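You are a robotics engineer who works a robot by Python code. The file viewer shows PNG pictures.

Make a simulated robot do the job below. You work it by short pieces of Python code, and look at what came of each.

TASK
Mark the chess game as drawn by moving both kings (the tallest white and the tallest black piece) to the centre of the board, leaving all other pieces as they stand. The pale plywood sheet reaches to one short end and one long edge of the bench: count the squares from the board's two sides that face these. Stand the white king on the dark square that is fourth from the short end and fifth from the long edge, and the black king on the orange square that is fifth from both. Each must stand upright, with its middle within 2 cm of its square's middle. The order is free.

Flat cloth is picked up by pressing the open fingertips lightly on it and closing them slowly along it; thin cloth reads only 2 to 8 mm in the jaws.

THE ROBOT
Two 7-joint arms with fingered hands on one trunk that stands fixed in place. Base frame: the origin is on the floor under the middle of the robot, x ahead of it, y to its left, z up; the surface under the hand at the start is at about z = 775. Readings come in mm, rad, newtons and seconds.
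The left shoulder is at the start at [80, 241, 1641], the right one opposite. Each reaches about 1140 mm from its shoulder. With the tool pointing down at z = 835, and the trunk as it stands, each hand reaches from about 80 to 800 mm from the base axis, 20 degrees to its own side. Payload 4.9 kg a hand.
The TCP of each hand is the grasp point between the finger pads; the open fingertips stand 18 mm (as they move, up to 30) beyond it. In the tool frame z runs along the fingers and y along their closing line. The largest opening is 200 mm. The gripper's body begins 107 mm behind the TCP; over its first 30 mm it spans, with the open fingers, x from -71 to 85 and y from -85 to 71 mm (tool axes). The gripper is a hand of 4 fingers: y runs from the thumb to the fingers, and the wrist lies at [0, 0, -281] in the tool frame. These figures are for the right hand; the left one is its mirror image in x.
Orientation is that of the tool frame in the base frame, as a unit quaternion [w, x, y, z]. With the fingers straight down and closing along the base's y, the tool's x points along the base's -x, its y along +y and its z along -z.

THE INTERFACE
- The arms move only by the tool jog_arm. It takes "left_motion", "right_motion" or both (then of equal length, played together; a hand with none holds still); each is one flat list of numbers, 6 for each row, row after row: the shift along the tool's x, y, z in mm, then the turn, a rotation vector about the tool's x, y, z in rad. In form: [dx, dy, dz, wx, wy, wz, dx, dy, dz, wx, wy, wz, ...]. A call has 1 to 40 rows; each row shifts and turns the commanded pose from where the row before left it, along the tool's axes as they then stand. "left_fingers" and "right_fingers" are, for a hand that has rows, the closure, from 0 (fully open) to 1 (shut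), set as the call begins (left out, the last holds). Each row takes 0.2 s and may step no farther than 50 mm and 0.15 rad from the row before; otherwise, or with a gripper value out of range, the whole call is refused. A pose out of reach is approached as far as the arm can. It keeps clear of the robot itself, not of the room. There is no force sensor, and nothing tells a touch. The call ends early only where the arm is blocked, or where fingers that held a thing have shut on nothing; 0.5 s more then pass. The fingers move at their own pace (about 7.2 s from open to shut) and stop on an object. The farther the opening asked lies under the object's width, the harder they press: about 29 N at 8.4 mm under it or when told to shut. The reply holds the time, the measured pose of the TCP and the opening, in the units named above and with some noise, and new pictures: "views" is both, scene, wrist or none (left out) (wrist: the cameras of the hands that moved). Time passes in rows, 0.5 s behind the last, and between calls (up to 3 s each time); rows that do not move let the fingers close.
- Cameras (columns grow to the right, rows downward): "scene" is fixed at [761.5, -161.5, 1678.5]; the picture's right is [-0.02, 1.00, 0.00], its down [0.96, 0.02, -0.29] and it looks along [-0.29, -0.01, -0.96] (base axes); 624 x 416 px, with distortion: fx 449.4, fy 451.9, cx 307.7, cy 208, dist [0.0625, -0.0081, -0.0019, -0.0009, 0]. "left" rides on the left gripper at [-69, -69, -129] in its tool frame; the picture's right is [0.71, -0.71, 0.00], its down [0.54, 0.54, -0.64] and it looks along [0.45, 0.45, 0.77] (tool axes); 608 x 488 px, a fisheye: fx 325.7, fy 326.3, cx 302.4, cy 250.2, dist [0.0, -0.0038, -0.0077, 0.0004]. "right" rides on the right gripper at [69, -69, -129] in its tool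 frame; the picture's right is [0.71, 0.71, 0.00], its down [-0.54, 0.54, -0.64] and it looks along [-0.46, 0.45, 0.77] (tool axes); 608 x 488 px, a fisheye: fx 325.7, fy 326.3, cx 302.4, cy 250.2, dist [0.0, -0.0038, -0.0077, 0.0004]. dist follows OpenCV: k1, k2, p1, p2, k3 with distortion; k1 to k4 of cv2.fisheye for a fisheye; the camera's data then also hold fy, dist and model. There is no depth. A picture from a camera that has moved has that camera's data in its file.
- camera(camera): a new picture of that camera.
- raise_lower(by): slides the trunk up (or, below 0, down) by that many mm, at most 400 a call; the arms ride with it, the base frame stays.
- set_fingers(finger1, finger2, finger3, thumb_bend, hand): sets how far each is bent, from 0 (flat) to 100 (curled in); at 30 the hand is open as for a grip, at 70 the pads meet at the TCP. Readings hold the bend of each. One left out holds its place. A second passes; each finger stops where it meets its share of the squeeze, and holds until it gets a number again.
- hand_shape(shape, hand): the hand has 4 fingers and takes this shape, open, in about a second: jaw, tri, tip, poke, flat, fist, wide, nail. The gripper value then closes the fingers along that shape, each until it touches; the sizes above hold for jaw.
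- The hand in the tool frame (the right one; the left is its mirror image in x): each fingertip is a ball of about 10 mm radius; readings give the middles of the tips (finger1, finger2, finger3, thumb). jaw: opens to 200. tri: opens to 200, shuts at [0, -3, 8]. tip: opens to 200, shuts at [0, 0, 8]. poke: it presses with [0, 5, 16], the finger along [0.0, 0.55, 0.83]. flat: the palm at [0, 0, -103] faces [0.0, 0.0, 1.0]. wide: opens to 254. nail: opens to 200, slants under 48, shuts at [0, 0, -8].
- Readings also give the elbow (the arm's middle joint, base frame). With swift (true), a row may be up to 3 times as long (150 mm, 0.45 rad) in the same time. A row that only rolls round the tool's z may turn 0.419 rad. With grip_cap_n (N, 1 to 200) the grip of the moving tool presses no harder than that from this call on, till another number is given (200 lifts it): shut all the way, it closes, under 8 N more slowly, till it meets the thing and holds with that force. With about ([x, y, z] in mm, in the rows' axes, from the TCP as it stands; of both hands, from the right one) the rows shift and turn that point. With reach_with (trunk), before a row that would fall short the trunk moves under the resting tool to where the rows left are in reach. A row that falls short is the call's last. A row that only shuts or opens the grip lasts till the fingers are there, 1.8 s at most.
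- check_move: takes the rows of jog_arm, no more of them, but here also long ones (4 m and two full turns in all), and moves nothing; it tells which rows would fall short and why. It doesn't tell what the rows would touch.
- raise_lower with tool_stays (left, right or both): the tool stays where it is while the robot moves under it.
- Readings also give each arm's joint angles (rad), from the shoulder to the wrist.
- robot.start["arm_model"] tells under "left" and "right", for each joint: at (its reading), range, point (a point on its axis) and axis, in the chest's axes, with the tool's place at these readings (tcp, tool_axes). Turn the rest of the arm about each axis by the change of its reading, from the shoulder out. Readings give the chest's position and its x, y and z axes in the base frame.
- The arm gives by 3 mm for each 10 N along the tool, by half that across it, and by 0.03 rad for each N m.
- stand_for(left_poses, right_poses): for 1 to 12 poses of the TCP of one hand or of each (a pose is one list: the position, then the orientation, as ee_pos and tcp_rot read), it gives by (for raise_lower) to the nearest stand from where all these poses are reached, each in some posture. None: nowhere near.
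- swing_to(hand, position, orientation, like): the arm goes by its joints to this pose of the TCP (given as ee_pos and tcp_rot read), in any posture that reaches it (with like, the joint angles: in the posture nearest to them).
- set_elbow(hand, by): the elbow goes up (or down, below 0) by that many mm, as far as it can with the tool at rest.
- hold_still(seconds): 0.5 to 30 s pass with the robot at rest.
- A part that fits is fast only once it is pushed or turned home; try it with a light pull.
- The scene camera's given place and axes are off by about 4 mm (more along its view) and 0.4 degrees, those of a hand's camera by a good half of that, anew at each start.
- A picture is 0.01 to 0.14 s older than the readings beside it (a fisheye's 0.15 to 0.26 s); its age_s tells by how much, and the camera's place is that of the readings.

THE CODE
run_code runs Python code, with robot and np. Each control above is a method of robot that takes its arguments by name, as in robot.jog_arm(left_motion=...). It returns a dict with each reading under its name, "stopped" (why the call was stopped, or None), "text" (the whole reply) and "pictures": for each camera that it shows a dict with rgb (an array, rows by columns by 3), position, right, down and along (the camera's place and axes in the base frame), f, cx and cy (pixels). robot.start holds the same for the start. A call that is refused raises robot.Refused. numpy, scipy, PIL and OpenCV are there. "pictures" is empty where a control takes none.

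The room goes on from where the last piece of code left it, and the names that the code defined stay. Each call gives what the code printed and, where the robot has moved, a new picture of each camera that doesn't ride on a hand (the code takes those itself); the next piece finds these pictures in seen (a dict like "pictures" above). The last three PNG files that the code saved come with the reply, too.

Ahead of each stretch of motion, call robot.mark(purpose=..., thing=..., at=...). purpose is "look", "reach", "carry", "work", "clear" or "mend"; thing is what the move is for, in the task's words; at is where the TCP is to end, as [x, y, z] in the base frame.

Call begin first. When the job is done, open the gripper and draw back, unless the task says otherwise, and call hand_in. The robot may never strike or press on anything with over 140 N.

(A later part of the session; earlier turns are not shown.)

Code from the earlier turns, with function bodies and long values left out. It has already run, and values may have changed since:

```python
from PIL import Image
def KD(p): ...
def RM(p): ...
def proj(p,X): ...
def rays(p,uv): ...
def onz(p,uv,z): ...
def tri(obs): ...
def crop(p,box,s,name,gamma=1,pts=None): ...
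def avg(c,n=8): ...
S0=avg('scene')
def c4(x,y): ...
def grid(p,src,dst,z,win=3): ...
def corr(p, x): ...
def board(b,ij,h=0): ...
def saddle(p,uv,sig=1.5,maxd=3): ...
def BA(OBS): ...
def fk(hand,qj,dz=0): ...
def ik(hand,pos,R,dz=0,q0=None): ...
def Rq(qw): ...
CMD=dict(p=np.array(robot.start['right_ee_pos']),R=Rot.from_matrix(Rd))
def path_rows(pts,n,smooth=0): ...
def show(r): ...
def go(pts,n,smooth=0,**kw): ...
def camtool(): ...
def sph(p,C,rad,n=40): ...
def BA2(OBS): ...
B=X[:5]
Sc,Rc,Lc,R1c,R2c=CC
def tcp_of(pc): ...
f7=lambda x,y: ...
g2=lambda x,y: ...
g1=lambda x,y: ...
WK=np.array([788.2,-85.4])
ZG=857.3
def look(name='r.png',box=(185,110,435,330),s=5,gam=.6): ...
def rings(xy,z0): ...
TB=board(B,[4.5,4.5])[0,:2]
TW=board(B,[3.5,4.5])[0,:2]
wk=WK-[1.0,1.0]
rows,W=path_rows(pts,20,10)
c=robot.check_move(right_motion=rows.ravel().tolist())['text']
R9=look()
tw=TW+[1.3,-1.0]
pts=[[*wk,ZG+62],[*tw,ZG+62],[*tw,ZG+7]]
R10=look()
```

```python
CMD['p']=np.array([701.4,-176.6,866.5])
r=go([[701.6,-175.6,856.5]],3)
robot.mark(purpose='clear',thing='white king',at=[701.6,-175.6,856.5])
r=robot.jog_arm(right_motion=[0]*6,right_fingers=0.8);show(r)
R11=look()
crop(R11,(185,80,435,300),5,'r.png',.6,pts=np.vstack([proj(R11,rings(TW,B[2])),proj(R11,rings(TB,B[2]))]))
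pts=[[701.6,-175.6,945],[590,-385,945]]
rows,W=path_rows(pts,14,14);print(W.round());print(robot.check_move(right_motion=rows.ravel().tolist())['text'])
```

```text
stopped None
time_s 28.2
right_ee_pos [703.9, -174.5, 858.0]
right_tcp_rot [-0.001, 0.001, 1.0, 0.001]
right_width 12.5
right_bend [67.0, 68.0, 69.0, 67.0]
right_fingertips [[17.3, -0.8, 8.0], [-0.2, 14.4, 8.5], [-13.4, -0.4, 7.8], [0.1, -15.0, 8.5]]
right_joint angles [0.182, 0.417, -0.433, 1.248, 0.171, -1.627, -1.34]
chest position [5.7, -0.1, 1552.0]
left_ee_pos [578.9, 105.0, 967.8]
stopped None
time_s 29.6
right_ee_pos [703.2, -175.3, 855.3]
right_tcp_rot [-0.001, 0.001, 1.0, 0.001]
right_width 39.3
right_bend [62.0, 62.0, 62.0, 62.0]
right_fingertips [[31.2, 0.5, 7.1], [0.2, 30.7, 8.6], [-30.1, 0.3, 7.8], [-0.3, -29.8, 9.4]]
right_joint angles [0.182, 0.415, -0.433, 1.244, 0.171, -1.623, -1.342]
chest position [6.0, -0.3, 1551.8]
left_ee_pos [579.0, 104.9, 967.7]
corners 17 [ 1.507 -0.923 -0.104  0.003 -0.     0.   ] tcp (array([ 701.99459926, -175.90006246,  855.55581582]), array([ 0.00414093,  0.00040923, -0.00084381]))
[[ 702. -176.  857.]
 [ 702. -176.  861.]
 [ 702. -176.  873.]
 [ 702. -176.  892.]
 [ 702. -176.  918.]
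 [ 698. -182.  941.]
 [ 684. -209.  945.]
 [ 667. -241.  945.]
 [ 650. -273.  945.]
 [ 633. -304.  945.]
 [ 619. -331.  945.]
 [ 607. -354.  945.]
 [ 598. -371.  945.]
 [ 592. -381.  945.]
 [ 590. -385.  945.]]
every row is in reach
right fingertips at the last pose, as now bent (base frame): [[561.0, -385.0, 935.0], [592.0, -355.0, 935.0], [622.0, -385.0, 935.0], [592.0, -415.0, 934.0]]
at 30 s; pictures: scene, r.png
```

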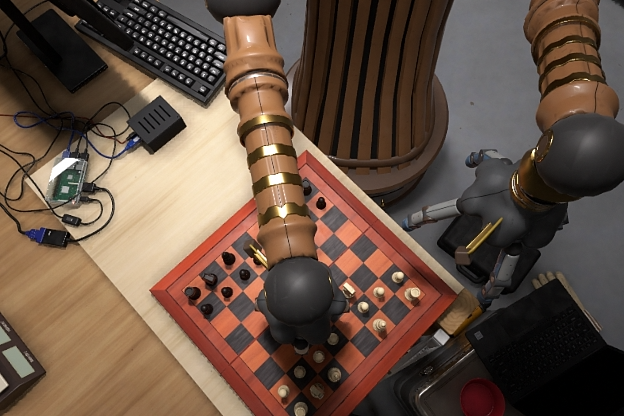

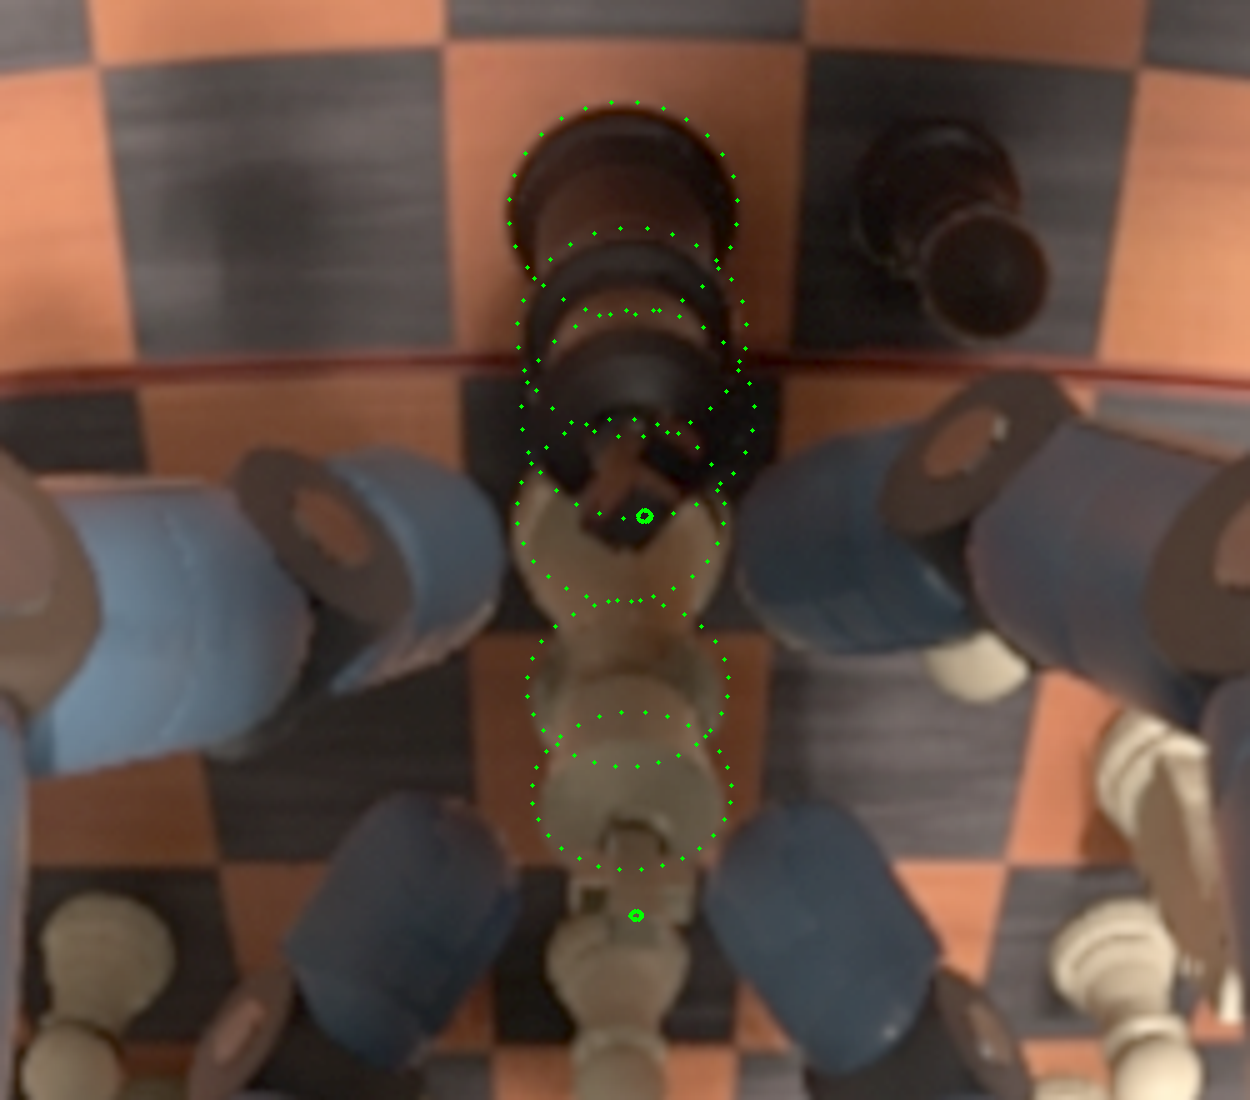

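```python
robot.mark(purpose='clear',thing='white king',at=[530,-420,945])
r=go([[701.6,-175.6,930]],6)
rows,W=path_rows([[530,-420,945]],12)
c=robot.check_move(right_motion=rows.ravel().tolist())['text'];print(c)
if r['stopped'] is None and c.startswith('every row is in reach'):
    r=go([[530,-420,945]],12,right_fingers=0.0)
S1=avg('scene');R12=look('r.png',(150,130,490,400),4,.8)
a=crop(S0,(140,130,480,416),2,None);b=crop(S1,(140,130,480,416),2,None)
Image.fromarray(np.hstack([a,b])).save('cmp.png')
crop(S1,(140,130,480,416),4,'s.png',pts=proj(Sc,[[*TW,B[2]],[*TB,B[2]]]))
```

```text
stopped None
time_s 31.3
right_ee_pos [702.9, -174.8, 928.5]
right_tcp_rot [-0.001, 0.001, 1.0, 0.001]
right_width 39.2
right_bend [62.0, 62.0, 62.0, 62.0]
right_fingertips [[30.2, -0.2, 8.9], [0.2, 30.7, 8.6], [-30.1, 0.3, 7.8], [-0.3, -29.8, 9.4]]
right_joint angles [0.194, 0.422, -0.426, 1.412, 0.176, -1.796, -1.332]
chest position [6.1, -0.3, 1551.8]
left_ee_pos [579.1, 104.9, 967.6]
every row is in reach
right fingertips at the last pose, as now bent (base frame): [[502.0, -420.0, 935.0], [532.0, -390.0, 935.0], [562.0, -420.0, 935.0], [532.0, -450.0, 934.0]]
stopped None
time_s 34.7
right_ee_pos [532.6, -419.9, 943.8]
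right_tcp_rot [-0.001, 0.001, 1.0, 0.001]
right_width 199.2
right_bend [30.0, 30.0, 30.0, 30.0]
right_fingertips [[109.6, 0.9, 8.2], [-0.3, 110.0, 7.7], [-109.5, -0.3, 7.5], [0.0, -110.2, 7.7]]
right_joint angles [0.623, 0.101, -0.262, 1.857, 0.03, -1.953, -1.922]
chest position [4.1, -1.8, 1550.6]
left_ee_pos [579.0, 104.3, 967.7]
corners 29 [-0.207 -1.589 -0.449  0.     0.     0.001] tcp (array([ 531.1514877 , -421.96787922,  943.53309866]), array([0.00247585, 0.00081939, 0.00032258]))
at 35 s; pictures: scene, r.png, cmp.png, s.png
```

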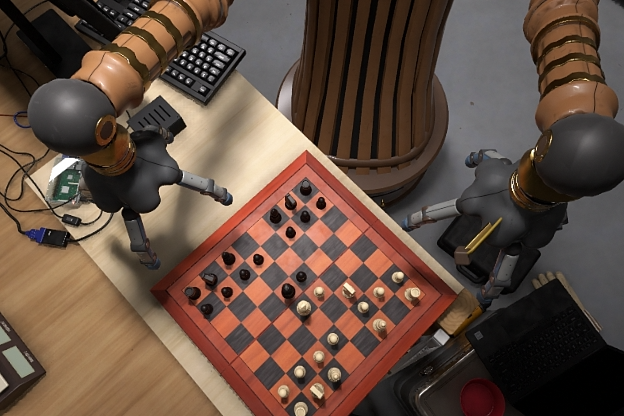

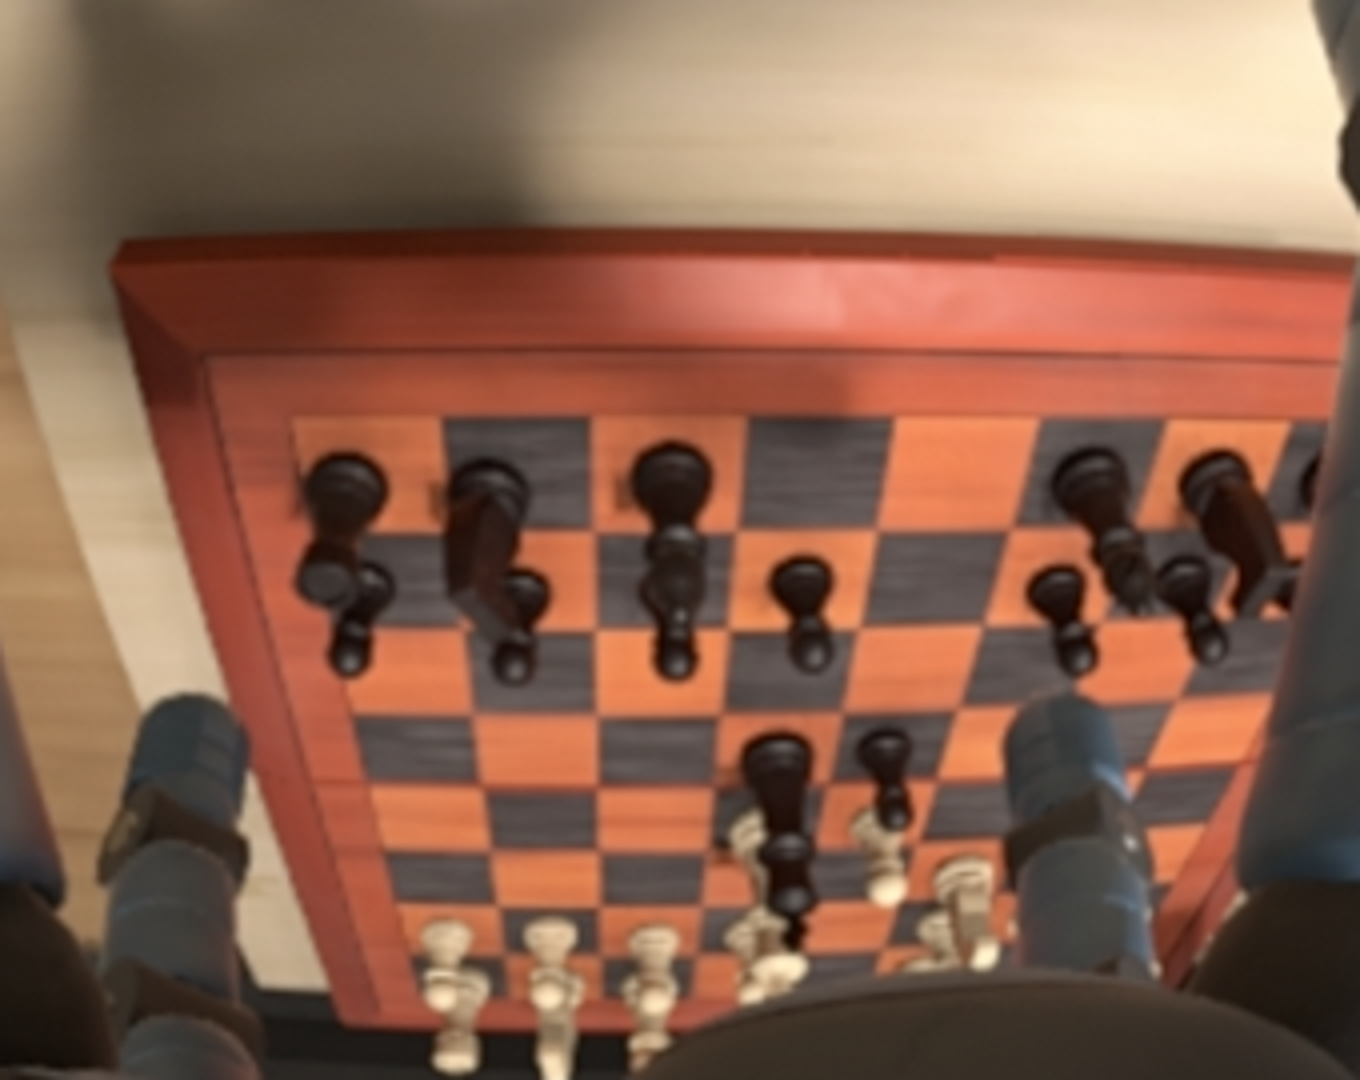

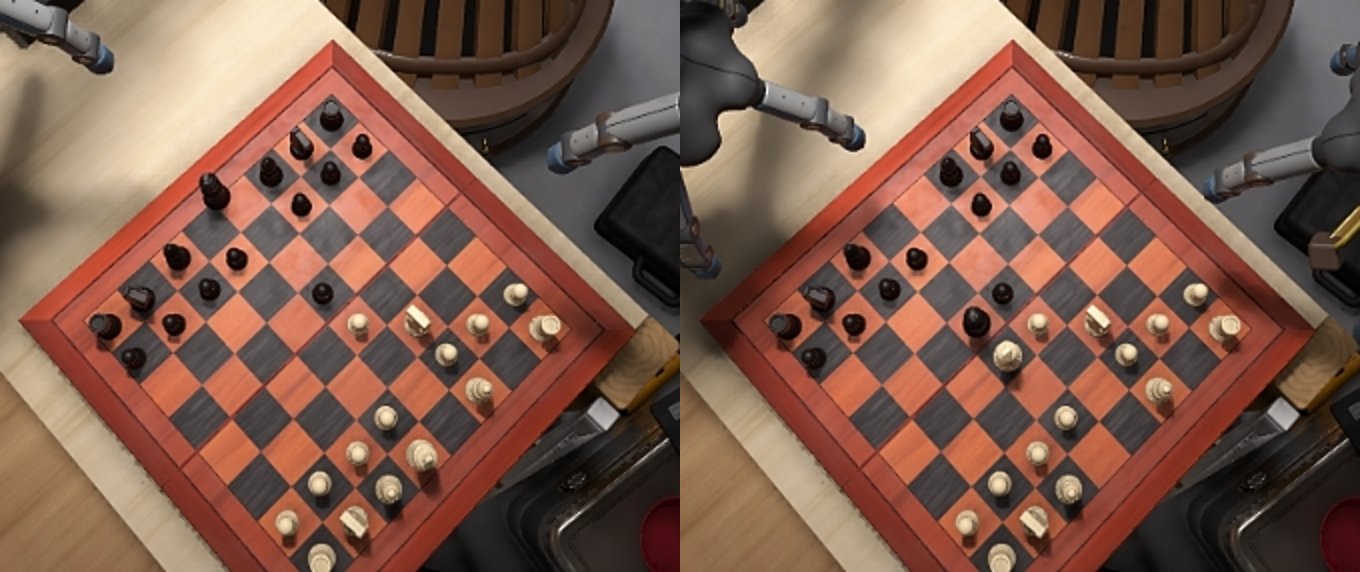

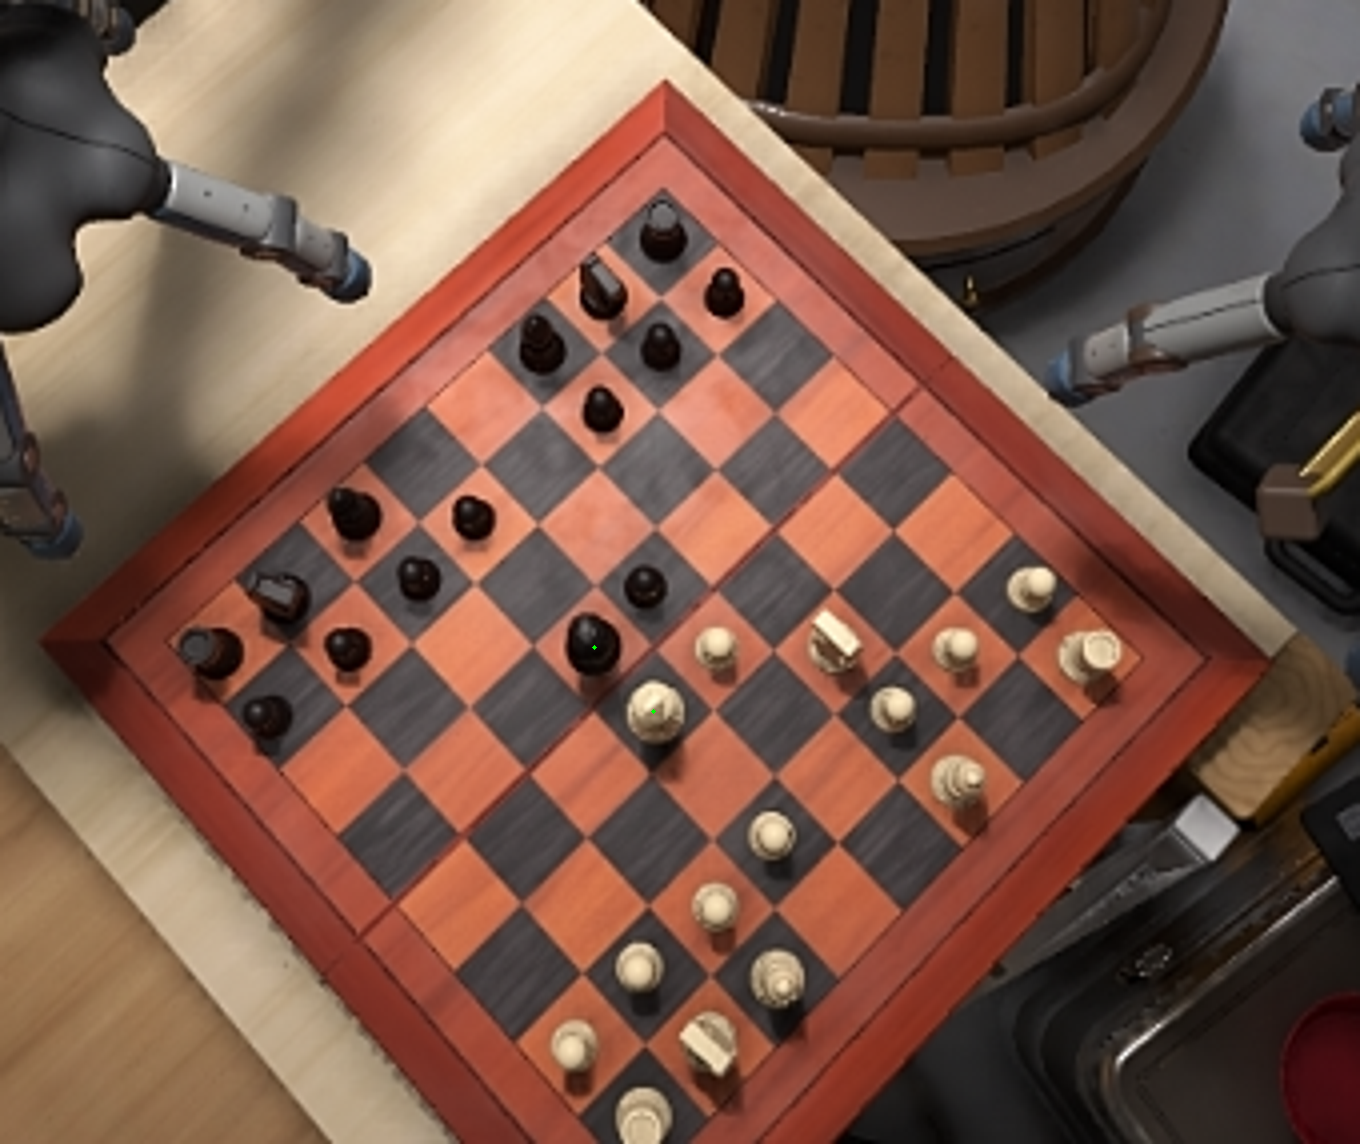

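Request:
hand_in()

```text
Handed in.
```

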